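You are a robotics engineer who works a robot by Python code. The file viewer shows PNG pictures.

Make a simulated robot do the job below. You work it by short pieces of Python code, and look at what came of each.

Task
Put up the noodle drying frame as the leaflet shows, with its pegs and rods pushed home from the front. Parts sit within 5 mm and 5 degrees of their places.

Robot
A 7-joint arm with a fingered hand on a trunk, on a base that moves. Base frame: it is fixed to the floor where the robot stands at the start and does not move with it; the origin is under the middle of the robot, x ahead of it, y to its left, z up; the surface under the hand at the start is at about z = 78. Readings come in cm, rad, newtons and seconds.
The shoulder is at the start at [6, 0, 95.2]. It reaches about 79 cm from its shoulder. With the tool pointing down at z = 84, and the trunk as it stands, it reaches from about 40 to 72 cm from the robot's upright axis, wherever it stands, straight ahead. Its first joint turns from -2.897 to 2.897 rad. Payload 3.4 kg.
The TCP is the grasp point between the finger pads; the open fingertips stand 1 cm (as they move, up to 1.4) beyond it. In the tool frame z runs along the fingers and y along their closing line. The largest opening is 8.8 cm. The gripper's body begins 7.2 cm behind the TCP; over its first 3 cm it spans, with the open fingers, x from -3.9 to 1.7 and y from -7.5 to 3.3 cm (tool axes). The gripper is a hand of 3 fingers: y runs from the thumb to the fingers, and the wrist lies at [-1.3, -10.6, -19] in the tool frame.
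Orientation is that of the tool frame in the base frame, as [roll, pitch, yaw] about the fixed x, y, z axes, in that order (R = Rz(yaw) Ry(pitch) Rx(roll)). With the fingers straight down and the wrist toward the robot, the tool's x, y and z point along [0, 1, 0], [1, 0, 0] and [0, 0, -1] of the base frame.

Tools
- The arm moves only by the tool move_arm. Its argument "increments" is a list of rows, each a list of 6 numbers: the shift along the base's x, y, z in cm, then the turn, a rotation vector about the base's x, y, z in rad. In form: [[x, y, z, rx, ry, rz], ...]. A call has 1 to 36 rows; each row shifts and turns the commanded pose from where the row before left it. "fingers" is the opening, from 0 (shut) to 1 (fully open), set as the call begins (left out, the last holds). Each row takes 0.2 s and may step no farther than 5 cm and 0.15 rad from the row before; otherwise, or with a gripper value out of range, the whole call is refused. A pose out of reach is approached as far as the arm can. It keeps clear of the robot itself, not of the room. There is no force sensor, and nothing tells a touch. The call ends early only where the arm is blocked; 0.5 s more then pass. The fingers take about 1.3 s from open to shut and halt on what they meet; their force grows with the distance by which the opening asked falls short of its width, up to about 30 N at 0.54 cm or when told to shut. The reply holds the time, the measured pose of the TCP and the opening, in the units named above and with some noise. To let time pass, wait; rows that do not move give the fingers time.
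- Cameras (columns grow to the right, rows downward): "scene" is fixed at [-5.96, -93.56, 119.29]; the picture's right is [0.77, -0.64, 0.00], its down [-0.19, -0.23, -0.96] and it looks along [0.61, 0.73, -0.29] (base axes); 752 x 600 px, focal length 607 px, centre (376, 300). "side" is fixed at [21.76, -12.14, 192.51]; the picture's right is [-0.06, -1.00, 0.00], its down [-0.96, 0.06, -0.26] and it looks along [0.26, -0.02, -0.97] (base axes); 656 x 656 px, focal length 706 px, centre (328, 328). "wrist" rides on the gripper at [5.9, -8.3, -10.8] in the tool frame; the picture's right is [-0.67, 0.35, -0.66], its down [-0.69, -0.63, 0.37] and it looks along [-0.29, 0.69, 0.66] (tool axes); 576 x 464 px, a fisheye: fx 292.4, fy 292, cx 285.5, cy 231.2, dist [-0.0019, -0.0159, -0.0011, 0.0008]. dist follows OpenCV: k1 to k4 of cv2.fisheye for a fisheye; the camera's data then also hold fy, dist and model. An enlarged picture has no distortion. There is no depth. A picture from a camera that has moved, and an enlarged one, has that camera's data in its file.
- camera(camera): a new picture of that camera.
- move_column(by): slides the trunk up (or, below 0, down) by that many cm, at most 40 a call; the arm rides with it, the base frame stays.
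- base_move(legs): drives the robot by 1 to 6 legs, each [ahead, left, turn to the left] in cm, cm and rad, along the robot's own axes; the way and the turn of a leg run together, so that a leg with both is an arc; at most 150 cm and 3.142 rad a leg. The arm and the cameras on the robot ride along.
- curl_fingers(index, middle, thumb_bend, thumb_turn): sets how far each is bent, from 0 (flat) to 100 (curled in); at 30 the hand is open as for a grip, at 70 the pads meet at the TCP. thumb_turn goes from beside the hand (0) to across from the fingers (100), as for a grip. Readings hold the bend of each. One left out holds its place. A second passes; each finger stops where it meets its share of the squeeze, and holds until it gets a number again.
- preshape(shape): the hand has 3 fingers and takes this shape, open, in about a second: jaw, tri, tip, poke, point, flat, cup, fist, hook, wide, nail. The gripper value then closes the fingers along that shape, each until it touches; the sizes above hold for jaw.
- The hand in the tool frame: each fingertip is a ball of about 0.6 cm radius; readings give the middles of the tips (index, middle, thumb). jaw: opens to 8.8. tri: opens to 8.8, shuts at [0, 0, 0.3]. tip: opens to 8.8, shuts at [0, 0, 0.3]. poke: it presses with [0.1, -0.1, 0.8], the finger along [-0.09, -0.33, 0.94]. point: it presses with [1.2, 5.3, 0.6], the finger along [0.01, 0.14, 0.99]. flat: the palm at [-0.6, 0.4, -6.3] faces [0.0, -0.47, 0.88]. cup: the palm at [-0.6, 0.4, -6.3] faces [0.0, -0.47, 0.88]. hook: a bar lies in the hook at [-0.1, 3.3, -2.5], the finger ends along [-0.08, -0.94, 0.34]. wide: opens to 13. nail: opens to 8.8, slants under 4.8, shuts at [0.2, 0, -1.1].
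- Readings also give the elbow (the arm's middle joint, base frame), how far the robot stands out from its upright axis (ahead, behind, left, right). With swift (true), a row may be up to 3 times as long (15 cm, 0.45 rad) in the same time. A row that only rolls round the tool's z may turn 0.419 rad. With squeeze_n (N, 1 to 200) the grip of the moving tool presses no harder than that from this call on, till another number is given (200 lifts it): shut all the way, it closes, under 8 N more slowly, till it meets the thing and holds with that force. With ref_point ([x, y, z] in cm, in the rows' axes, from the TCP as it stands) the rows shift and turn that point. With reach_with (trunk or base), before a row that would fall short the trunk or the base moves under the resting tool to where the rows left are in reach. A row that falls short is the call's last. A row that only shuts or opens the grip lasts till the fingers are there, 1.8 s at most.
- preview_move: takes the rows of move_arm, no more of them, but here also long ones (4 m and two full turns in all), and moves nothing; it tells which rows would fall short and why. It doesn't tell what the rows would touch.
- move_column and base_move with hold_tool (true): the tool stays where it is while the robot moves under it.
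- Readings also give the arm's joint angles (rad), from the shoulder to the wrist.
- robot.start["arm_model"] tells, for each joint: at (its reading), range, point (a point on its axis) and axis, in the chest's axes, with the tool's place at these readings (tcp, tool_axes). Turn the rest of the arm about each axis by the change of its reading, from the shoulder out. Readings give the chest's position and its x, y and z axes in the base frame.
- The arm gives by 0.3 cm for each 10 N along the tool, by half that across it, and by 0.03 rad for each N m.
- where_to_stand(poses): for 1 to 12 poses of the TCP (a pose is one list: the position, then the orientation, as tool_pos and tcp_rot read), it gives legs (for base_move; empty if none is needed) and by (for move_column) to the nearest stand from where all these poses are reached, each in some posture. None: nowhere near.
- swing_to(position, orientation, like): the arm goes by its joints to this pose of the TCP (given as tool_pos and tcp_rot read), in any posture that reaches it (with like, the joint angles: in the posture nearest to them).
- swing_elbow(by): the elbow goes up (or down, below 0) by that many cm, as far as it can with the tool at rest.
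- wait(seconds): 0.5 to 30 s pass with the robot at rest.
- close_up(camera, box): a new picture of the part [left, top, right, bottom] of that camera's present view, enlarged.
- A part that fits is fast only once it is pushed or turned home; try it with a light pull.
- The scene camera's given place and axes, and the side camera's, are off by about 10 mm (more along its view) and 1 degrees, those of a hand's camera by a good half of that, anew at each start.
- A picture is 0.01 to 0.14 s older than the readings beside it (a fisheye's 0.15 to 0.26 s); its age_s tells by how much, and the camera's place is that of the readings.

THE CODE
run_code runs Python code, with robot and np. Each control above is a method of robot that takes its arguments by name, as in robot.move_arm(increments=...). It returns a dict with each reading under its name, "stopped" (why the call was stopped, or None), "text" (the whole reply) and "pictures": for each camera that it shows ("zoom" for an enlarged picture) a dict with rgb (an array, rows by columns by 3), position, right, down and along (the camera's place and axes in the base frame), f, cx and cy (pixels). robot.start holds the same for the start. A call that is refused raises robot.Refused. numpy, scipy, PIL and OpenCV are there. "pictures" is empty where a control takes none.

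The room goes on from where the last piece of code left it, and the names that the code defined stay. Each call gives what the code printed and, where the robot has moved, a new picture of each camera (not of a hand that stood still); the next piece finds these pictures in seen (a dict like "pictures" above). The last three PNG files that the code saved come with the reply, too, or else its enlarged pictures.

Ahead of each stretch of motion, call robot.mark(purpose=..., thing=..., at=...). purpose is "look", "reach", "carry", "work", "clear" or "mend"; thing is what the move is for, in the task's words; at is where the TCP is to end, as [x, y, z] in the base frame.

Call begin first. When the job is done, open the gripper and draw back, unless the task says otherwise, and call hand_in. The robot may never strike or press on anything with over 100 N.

Request:
begin()

```text
The code runs in /workdir/runs/start0.
time_s: 0.0
tool_pos: [39.03, -10.05, 104.94]
tcp_rot: [-3.141, -0.001, 1.572]
grip_width: 8.76
shape: jaw
bend: [30.0, 30.0, 30.0, 97.0]
fingertips: [[0.45, 4.94, 0.18], [-0.89, 5.06, 0.3], [0.03, -5.09, 0.03]]
joint angles: [0.257, -0.363, -0.159, 1.936, 0.232, 0.979, -0.492]
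elbow: [0.1, 0.82, 120.48]
trunk travel left (down, up): [-42.5, 16.5]
robot x, y, heading: [-0.08, 0.26, 0.003]
stands out: [45.4, 24.5, 24.0, 23.6]
chest position: [-0.15, 0.01, 95.23]
chest axes: [[1.0, 0.0, 0.0007], [0.0, 1.0, -0.0004], [-0.0007, 0.0004, 1.0]]
at 0 s; pictures: scene, wrist, side
```

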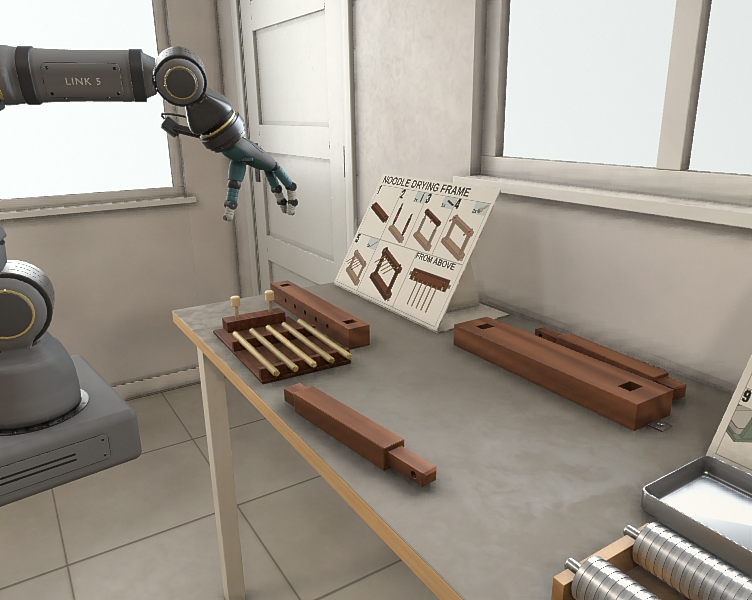

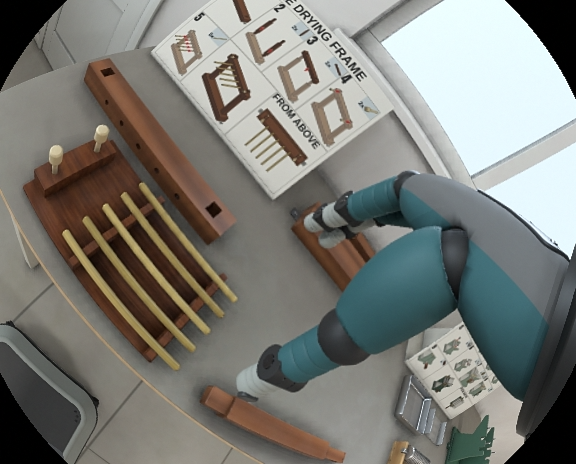

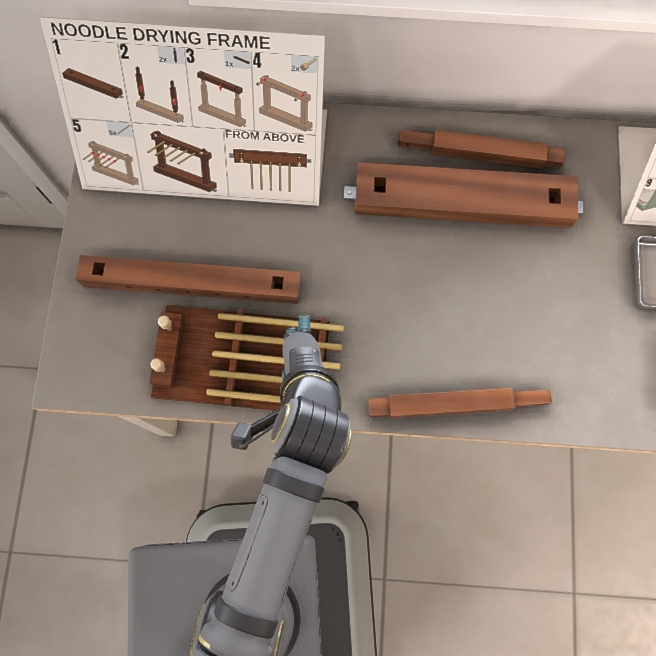

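```python
from PIL import Image
print(robot.start.keys())
print(robot.start['arm_model'])
for k,v in robot.start['pictures'].items():
    print(k,{a:b for a,b in v.items() if a!='rgb'})
def zoom(cam,box,name=None):
    r=robot.close_up(camera=cam,box=box)
    p=r['pictures']['zoom']
    if name: Image.fromarray(p['rgb']).save(name)
    return p
z1=zoom('side',[40,15,330,215],'a.png')
z2=zoom('side',[115,35,255,135],'b.png')
z3=zoom('side',[190,35,330,135],'c.png')
print({a:b for a,b in z1.items() if a!='rgb'},z1['rgb'].shape)
```

```text
dict_keys(['stopped', 'text', 'time_s', 'tool_pos', 'tcp_rot', 'grip_width', 'shape', 'bend', 'fingertips', 'joint angles', 'elbow', 'trunk travel left (down, up)', 'robot x, y, heading', 'stands out', 'chest position', 'chest axes', 'pictures', 'arm_model'])
{'at': [0.25569, -0.36338, -0.15795, 1.93592, 0.23265, 0.97861, -0.49253], 'range': [[-2.86234, 2.86234], [-1.46608, 2.05949], [-2.56563, 2.56563], [0.03491, 2.56563], [-2.86234, 2.86234], [-2.00713, 2.00713], [-3.00197, 3.00197]], 'point': [[6.06, -0.03, -15.32], [6.07, -0.04, 0.03], [3.39, 0.66, 7.33], [0.05, 0.97, 25.58], [9.14, -3.12, 28.93], [28.57, -11.4, 28.79], [32.78, -11.4, 23.19]], 'axis': [[-0.0007, 0.0004, -1.0], [0.2529, 0.9675, 0.0002], [-0.3433, 0.0895, 0.9349], [0.3921, 0.9182, 0.056], [0.9198, -0.3924, -0.0067], [0.3779, 0.881, 0.2847], [0.6012, 0.0004, -0.7991]], 'slides': [False, False, False, False, False, False, False], 'tcp': [39.14, -10.13, 9.8], 'tool_axes': [[0.0, 1.0, 0.0005], [1.0, 0.0, -0.0007], [-0.0007, 0.0005, -1.0]]}
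scene {'position': array([ -5.96, -93.56, 119.29]), 'right': array([ 0.7665, -0.6423,  0.    ]), 'down': array([-0.1891, -0.2257, -0.9557]), 'along': array([ 0.6138,  0.7325, -0.2945]), 'f': 607.2, 'cx': 376.0, 'cy': 300.0, 'age_s': 0.076}
wrist {'position': array([ 30.56,  -4.1 , 115.79]), 'right': array([ 0.348 , -0.6693,  0.6565]), 'down': array([-0.6292, -0.6858, -0.3656]), 'along': array([ 0.6949, -0.2859, -0.6598]), 'f': 292.4, 'cx': 285.5, 'cy': 231.2, 'fy': 292.0, 'dist': array([-0.0019, -0.0159, -0.0011,  0.0008]), 'model': 'fisheye', 'age_s': 0.241}
side {'position': array([ 21.76, -12.14, 192.51]), 'right': array([-0.0641, -0.9979,  0.    ]), 'down': array([-0.9646,  0.062 , -0.2564]), 'along': array([ 0.2558, -0.0164, -0.9666]), 'f': 706.0, 'cx': 328.0, 'cy': 328.0, 'age_s': 0.122}
{'position': array([ 21.76, -12.14, 192.51]), 'right': array([-0.0641, -0.9979,  0.    ]), 'down': array([-0.9646,  0.062 , -0.2564]), 'along': array([ 0.2558, -0.0164, -0.9666]), 'f': 1597.1, 'cx': 651.5, 'cy': 742.0, 'age_s': 0.122} (656, 656, 3)
at 0 s; pictures: a.png, b.png, c.png
```

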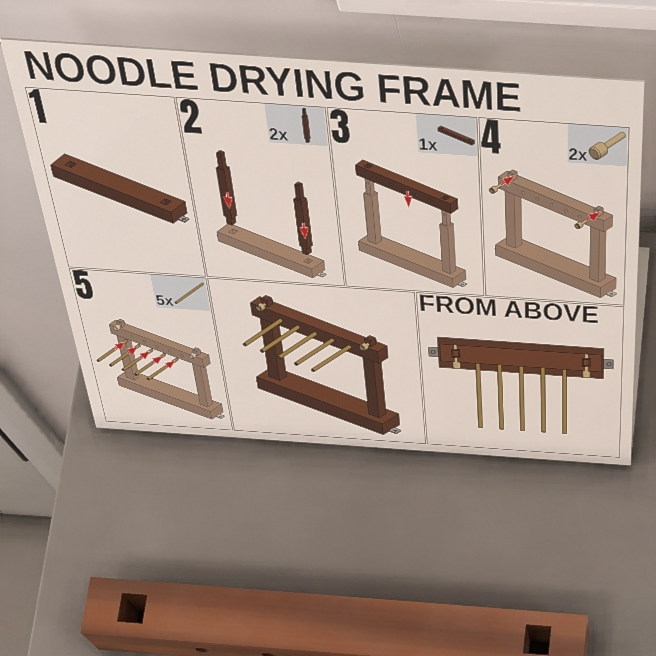

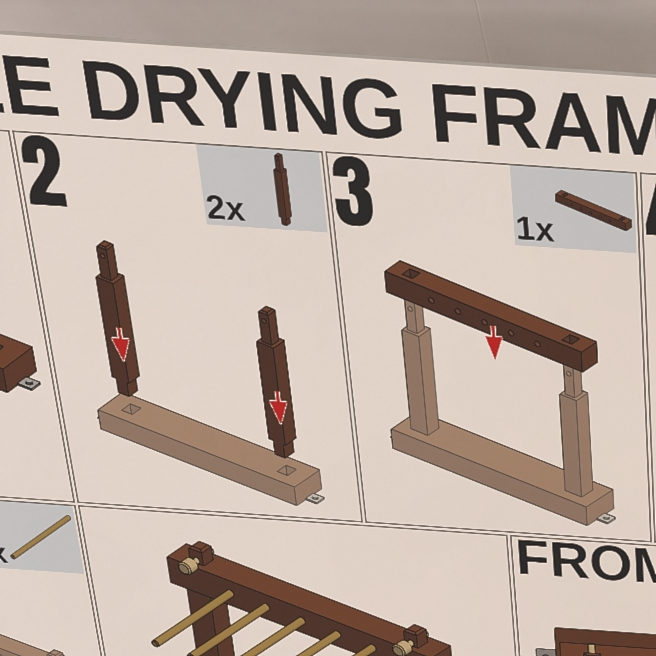

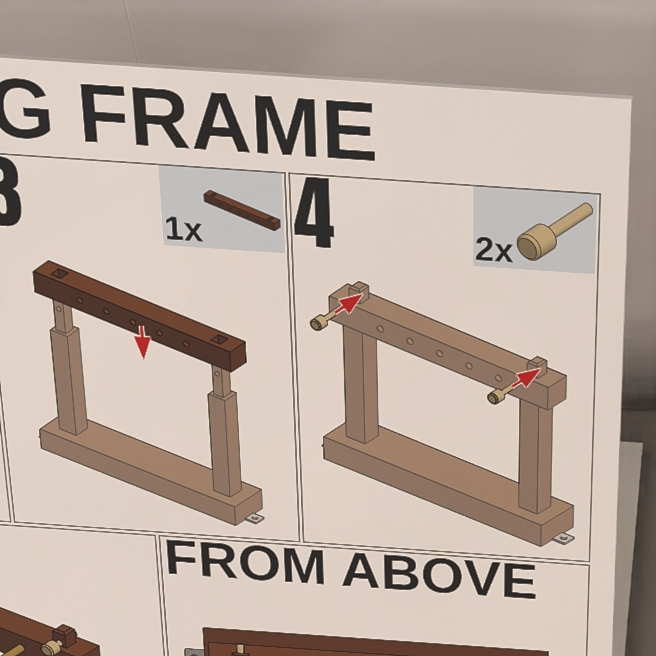

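```python
z=zoom('side',[220,115,330,205],'a.png')
z=zoom('side',[130,110,240,205],'b.png')
z=zoom('side',[65,105,165,205],'c.png')
```

```text
at 0 s; pictures: a.png, b.png, c.png
```

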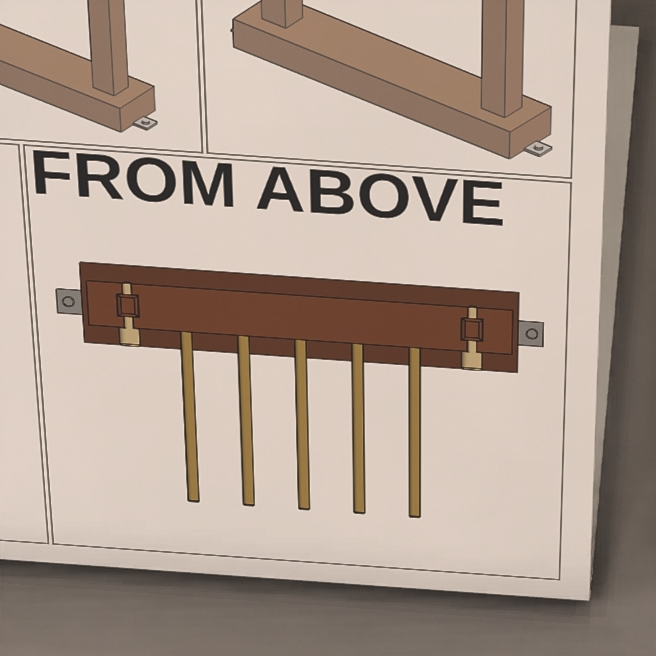

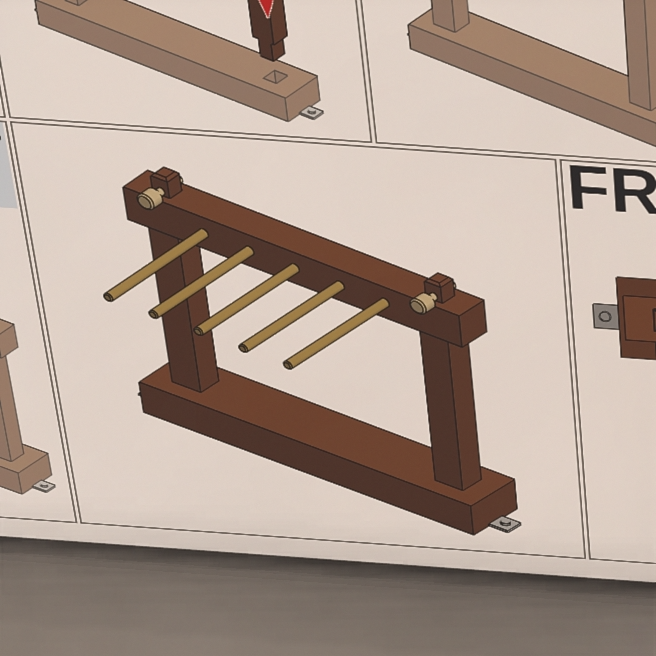

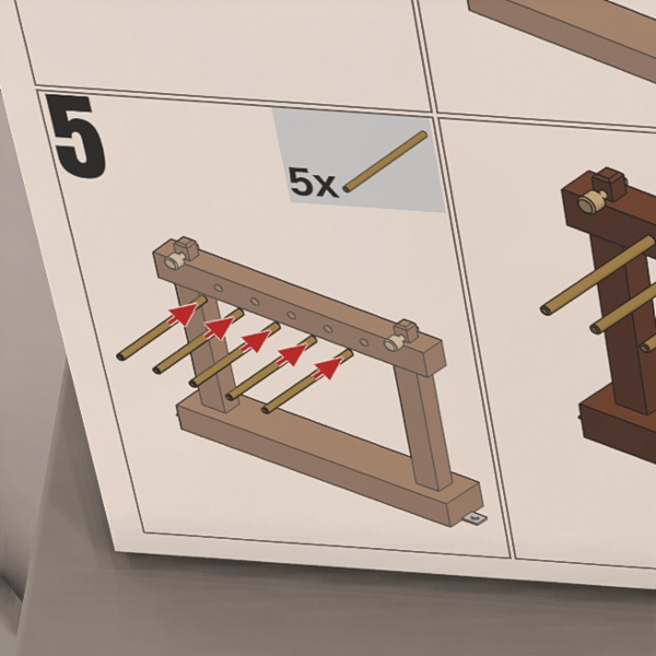

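```python
zs_base=zoom('side',[335,60,595,320],'a.png')
zs_tray=zoom('side',[70,195,350,475],'b.png')
zs_post=zoom('side',[355,300,565,510],'c.png')
```

```text
at 0 s; pictures: a.png, b.png, c.png
```

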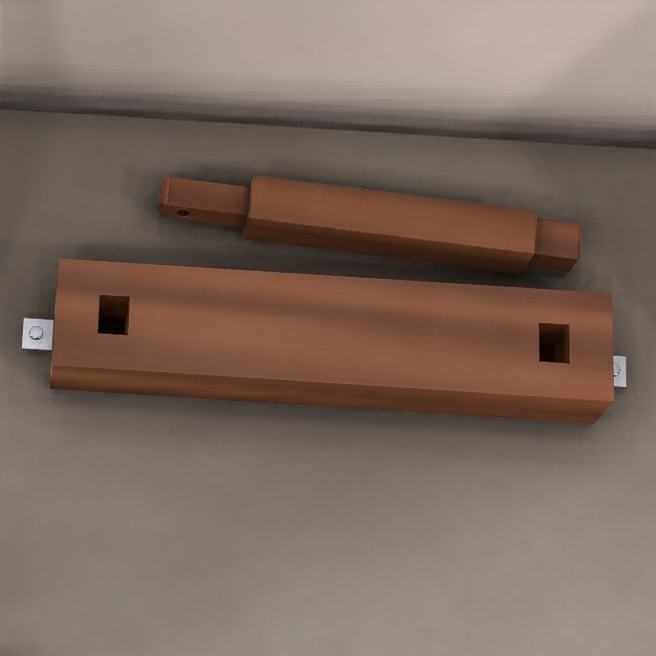

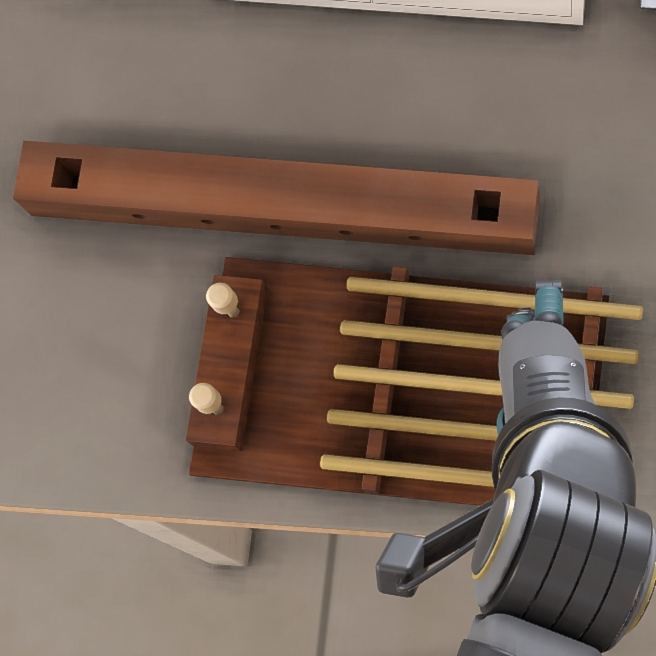

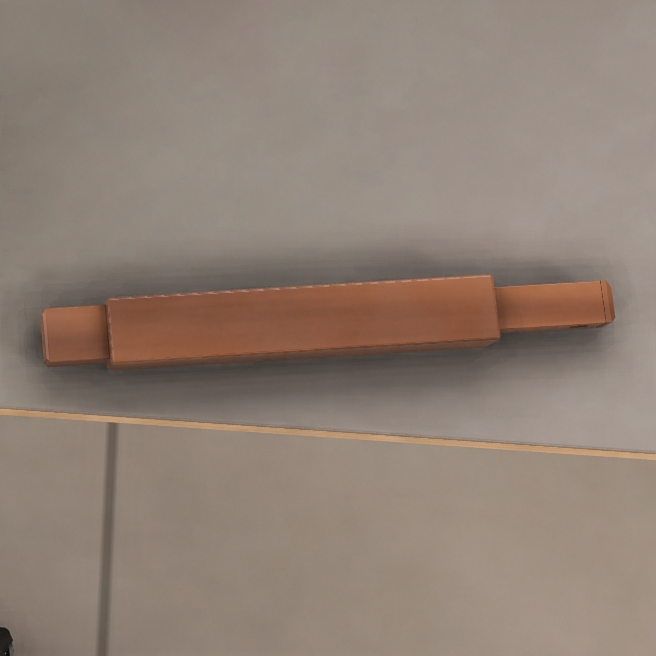

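```python
zc_base=zoom('scene',[440,270,700,470],'a.png')
zc_tray=zoom('scene',[205,265,380,400],'b.png')
zc_post=zoom('scene',[275,370,450,500],'c.png')
```

```text
at 0 s; pictures: a.png, b.png, c.png
```

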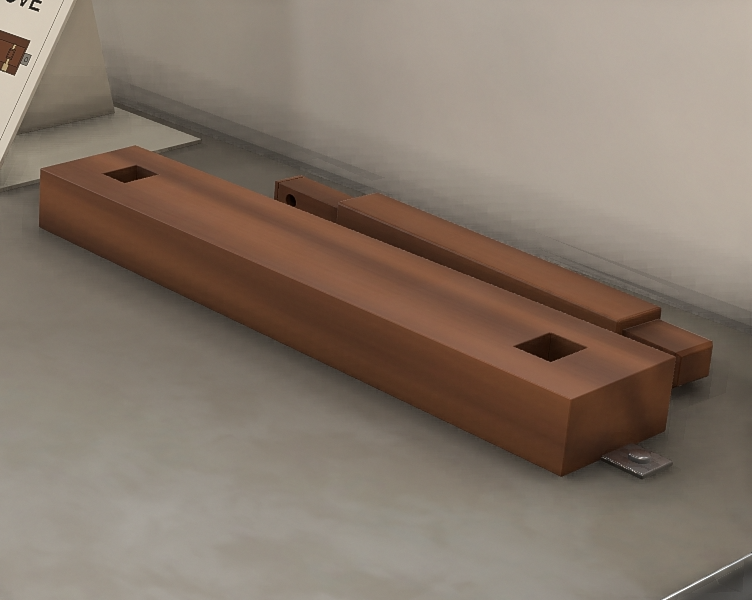

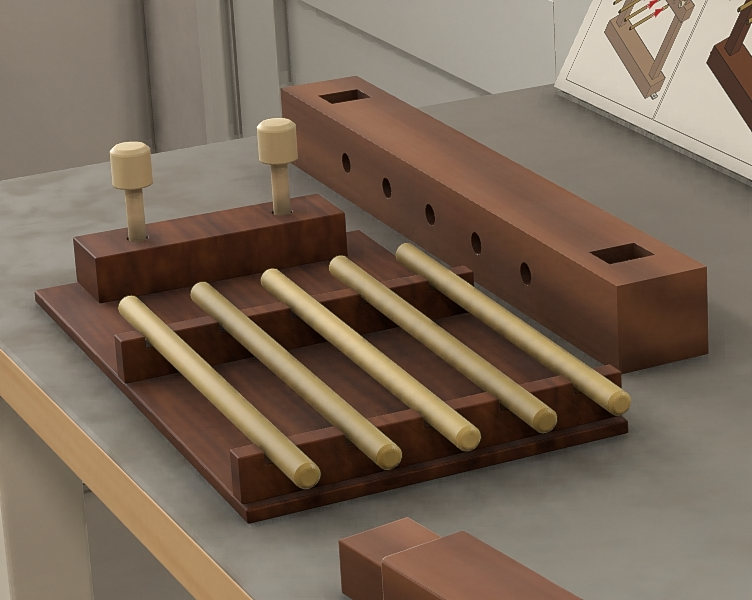

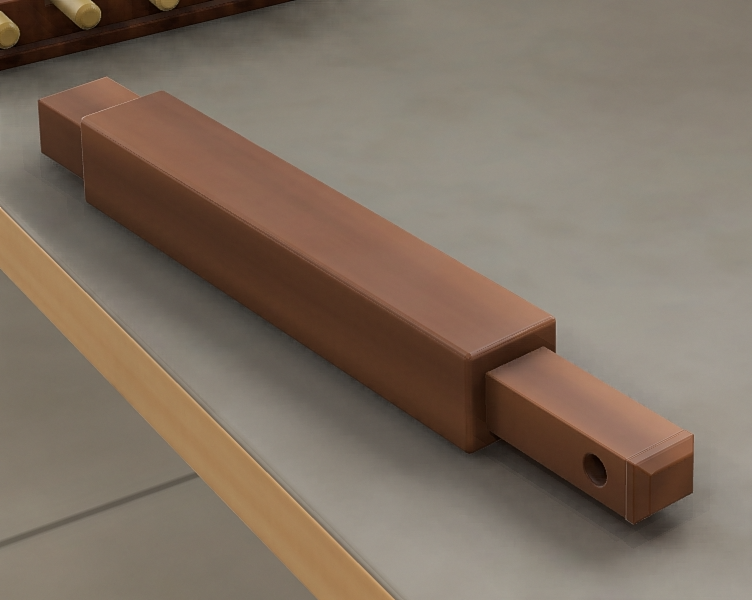

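```python
import cv2, pickle
from scipy.spatial.transform import Rotation as Rot
from scipy.optimize import least_squares
np.set_printoptions(precision=3,suppress=True,linewidth=160)
def camR(p): 
    M=np.array([p['right'],p['down'],p['along']]).T
    u,s,vt=np.linalg.svd(M); return u@vt
def ray_cam(p,uv):
    u,v=uv
    if p.get('model')=='fisheye':
        x=(u-p['cx'])/p['f']; y=(v-p['cy'])/p['fy']
        td=np.hypot(x,y); th=td; k=p['dist']
        for i in range(20):
            th=td/(1+k[0]*th**2+k[1]*th**4+k[2]*th**6+k[3]*th**8)
        s=np.sin(th)/max(td,1e-9)
        return np.array([x*s,y*s,np.cos(th)])
    d=np.array([(u-p['cx'])/p['f'],(v-p['cy'])/p['f'],1.]); return d/np.linalg.norm(d)
def ray(p,uv): return np.array(p['position'],float),camR(p)@ray_cam(p,uv)
def proj_cam(p,c):
    c=np.atleast_2d(c)
    if p.get('model')=='fisheye':
        r=np.hypot(c[:,0],c[:,1]); th=np.arctan2(r,c[:,2]); k=p['dist']
        td=th*(1+k[0]*th**2+k[1]*th**4+k[2]*th**6+k[3]*th**8)
        return np.c_[p['cx']+p['f']*td*c[:,0]/r,p['cy']+p['fy']*td*c[:,1]/r]
    return np.c_[p['cx']+p['f']*c[:,0]/c[:,2],p['cy']+p['f']*c[:,1]/c[:,2]]
def proj(p,X):
    X=np.array(X,float); o=proj_cam(p,(np.atleast_2d(X)-p['position'])@camR(p))
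    return o[0] if X.ndim==1 else o
def onz(p,uv,z):
    o,d=ray(p,uv); return o+d*(z-o[2])/d[2]
def tri(*obs):
    A=np.zeros((3,3));b=np.zeros(3);rs=[]
    for p,uv in obs:
        o,d=ray(p,uv);M=np.eye(3)-np.outer(d,d);A+=M;b+=M@o;rs.append((o,M))
    X=np.linalg.solve(A,b)
    return X,[round(float(np.linalg.norm(M@(X-o))),2) for o,M in rs]
S0=robot.start['pictures']
L=[('base FL',(59-3,367),(40,171)),('base BL',(59,259),(137,146)),('base BR',(612,294),(677,357)),('base FR',(613,402),(571,400)),('base FR bottom',(594,423),(561,476)),('base FL bot',(51,388),(39,226))]
for n,a,b in L: print(n,*tri((zs_base,a),(zc_base,b)))
L=[('bar FL',(15,196),(280,88)),('bar BL',(23,141),(357,76)),('bar BR',(539,181),(707,266)),('bar FR',(536,238),(617,286)),('bar FR bot',(533,254),(619,373)),('peg far',(221,295),(276,122)),('peg near',(204,396),(130,146))]
for n,a,b in L: print(n,*tri((zs_tray,a),(zc_tray,b)))
L=[('post top FR',(499,338),(470,357)),('post top BR',(492,276),(555,319)),('post FL',(112,362),(82,119)),('post BL',(107,298),(163,91))]
for n,a,b in L: print(n,*tri((zs_post,a),(zc_post,b)))
zh_sc=zoom('scene',[200,130,320,230],'a.png')
zh_sd=zoom('side',[230,300,350,460],'b.png')
Image.fromarray(S0['wrist']['rgb']).resize((1152,928),Image.LANCZOS).save('c.png')
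```

```text
base FL [ 73.086 -20.81   81.273] [0.66, 0.66]
base BL [ 81.244 -21.751  81.353] [0.85, 0.85]
base BR [ 76.312 -59.797  81.221] [1.07, 1.07]
base FR [ 68.4   -58.608  81.048] [1.0, 1.0]
base FR bottom [ 68.535 -58.621  77.041] [0.95, 0.95]
base FL bot [ 73.332 -20.648  77.368] [0.69, 0.69]
bar FL [62.565 27.023 81.299] [0.25, 0.25]
bar BL [66.887 26.488 81.277] [0.45, 0.45]
bar BR [ 61.567 -10.285  81.275] [0.54, 0.54]
bar FR [57.214 -9.758 81.268] [0.39, 0.39]
bar FR bot [57.403 -9.421 77.106] [0.48, 0.48]
peg far [53.465 11.748 84.492] [0.31, 0.31]
peg near [46.516 12.965 84.389] [0.26, 0.26]
post top FR [ 36.823 -43.377  79.746] [0.49, 0.49]
post top BR [ 40.044 -43.445  79.795] [0.5, 0.5]
post FL [ 36.748 -23.305  79.867] [0.35, 0.35]
post BL [ 40.054 -23.341  79.921] [0.36, 0.36]
at 0 s; pictures: a.png, b.png, c.png
```

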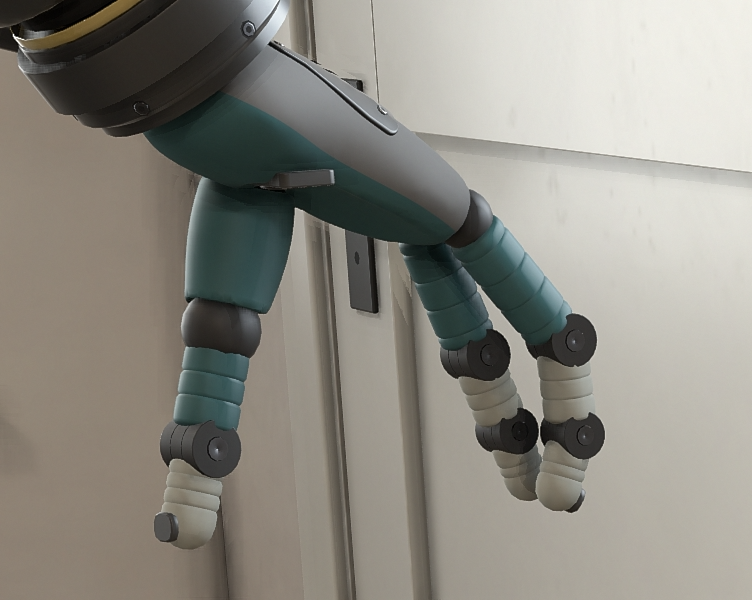

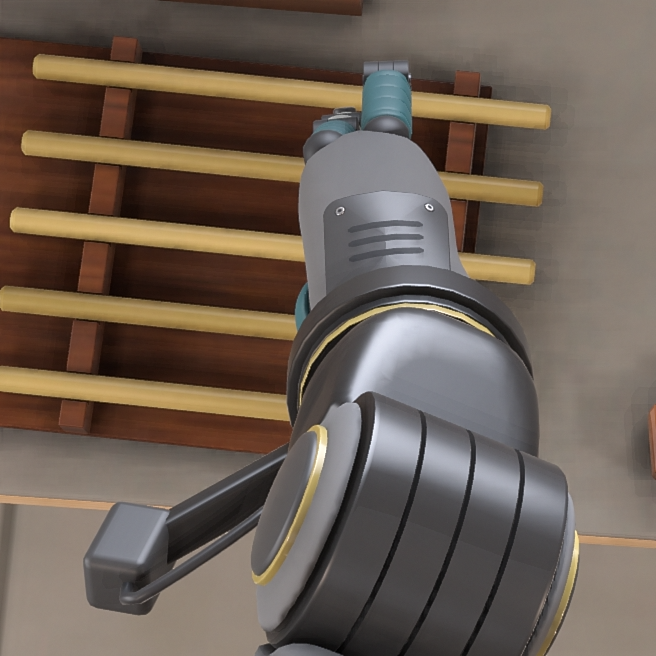

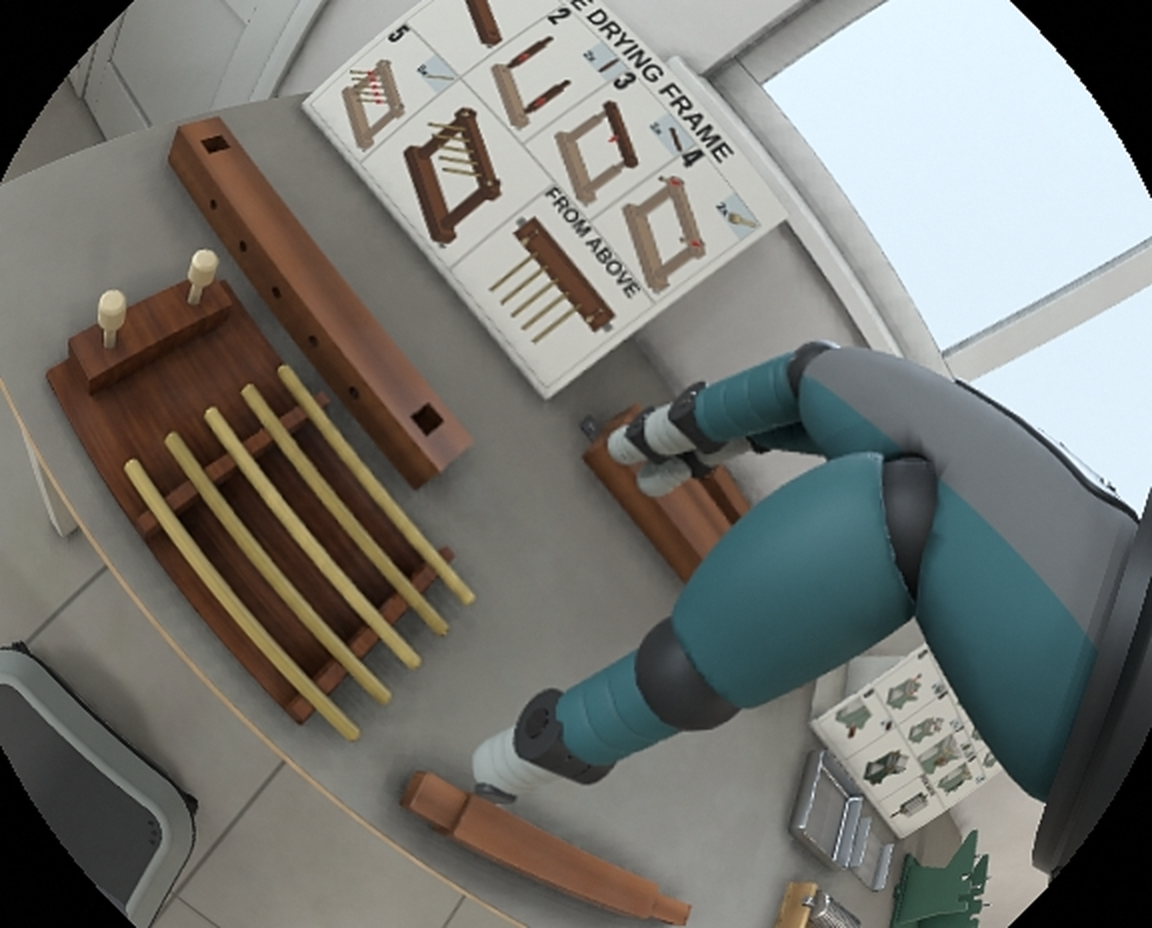

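```python
import time
t=time.time()
w1=zoom('wrist',[70,45,250,250],'a.png')
print(time.time()-t,{a:b for a,b in w1.items() if a!='rgb'},w1['rgb'].shape)
w2=zoom('wrist',[180,340,370,464],'b.png')
print({a:b for a,b in w2.items() if a!='rgb'},w2['rgb'].shape)
w3=zoom('wrist',[275,185,385,295],'c.png')
print({a:b for a,b in w3.items() if a!='rgb'},w3['rgb'].shape)
r=robot.camera(camera='side'); print(r.keys()); print(r['text'])
import os; print(os.cpu_count())
```

```text
1.931960105895996 {'position': array([ 30.56,  -4.1 , 115.79]), 'right': array([ 0.348, -0.669,  0.656]), 'down': array([-0.629, -0.686, -0.366]), 'along': array([ 0.695, -0.286, -0.66 ]), 'f': 532.7, 'cx': 628.6, 'cy': 533.2, 'age_s': 0.241} (576, 576, 3)
{'position': array([ 30.56,  -4.1 , 115.79]), 'right': array([ 0.348, -0.669,  0.656]), 'down': array([-0.629, -0.686, -0.366]), 'along': array([ 0.695, -0.286, -0.66 ]), 'f': 641.9, 'cx': 323.6, 'cy': -195.3, 'age_s': 0.241} (576, 576, 3)
{'position': array([ 30.56,  -4.1 , 115.79]), 'right': array([ 0.348, -0.669,  0.656]), 'down': array([-0.629, -0.686, -0.366]), 'along': array([ 0.695, -0.286, -0.66 ]), 'f': 1448.8, 'cx': 53.1, 'cy': 240.8, 'age_s': 0.241} (576, 576, 3)
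dict_keys(['stopped', 'text', 'taken', 'pictures'])
taken
2
at 0 s; pictures: a.png, b.png, c.png
```

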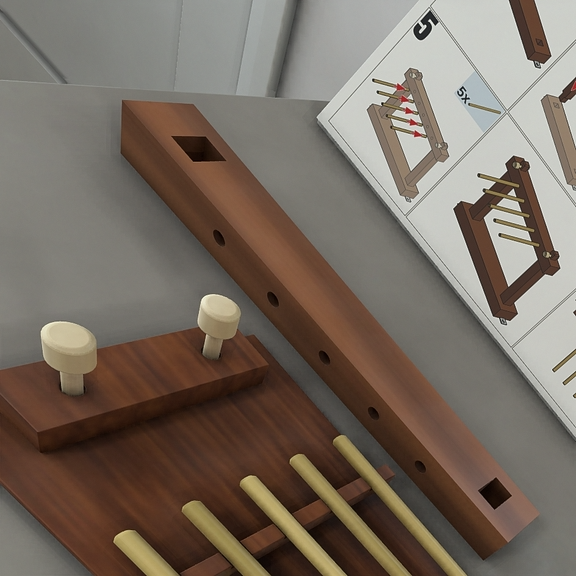

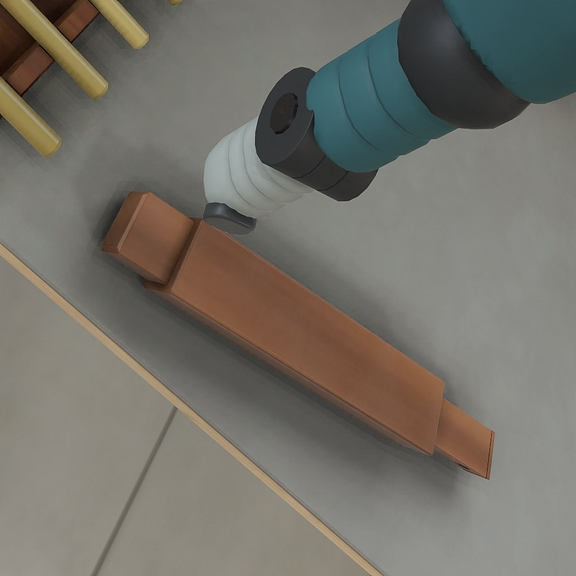

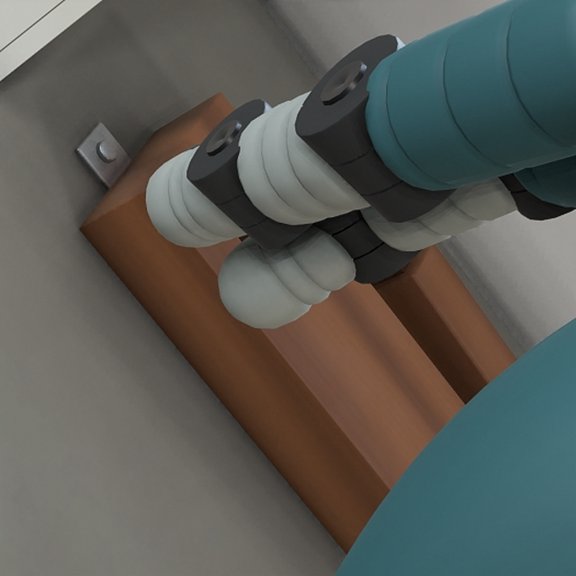

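```python
def zc(cam,c,s):
    W,H={'scene':(752,600),'side':(656,656),'wrist':(576,464)}[cam]
    w=s; h=s*(600/752 if cam=='scene' else 1)
    l=int(round(min(max(c[0]-w/2,0),W-w))); t=int(round(min(max(c[1]-h/2,0),H-h)))
    return robot.close_up(camera=cam,box=[l,t,l+int(w),t+int(round(h))])['pictures']['zoom']
def montage(ims,name,cols=2,size=None):
    ims=[i['rgb'] if isinstance(i,dict) else i for i in ims]
    h=max(i.shape[0] for i in ims); w=max(i.shape[1] for i in ims)
    rows=(len(ims)+cols-1)//cols
    M=np.zeros((rows*h,cols*w,3),np.uint8)
    for k,i in enumerate(ims): M[(k//cols)*h:(k//cols)*h+i.shape[0],(k%cols)*w:(k%cols)*w+i.shape[1]]=i
    im=Image.fromarray(M)
    if size: im=im.resize((size,int(size*M.shape[0]/M.shape[1])),Image.LANCZOS)
    im.save(name)
def gam(p,g=0.7): return (255*((p['rgb'] if isinstance(p,dict) else p)/255.)**g).astype(np.uint8)
a=[zc('side',(385,405),50),zc('side',(533,398),50),zc('side',(415,138),50),zc('side',(555,156),50)]
montage([gam(i) for i in a],'a.png')
b=[zc('scene',(297,397),50),zc('scene',(415,465),65),zc('scene',(630,386),50),zc('scene',(252,305),65)]
montage([gam(i) for i in b],'b.png')
c=[zc('side',(380,185),40),zc('side',(555,196),40),zc('side',(98,268),40),zc('side',(278,283),40)]
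montage([gam(i,0.5) for i in c],'c.png')
```

```text
at 0 s; pictures: a.png, b.png, c.png
```

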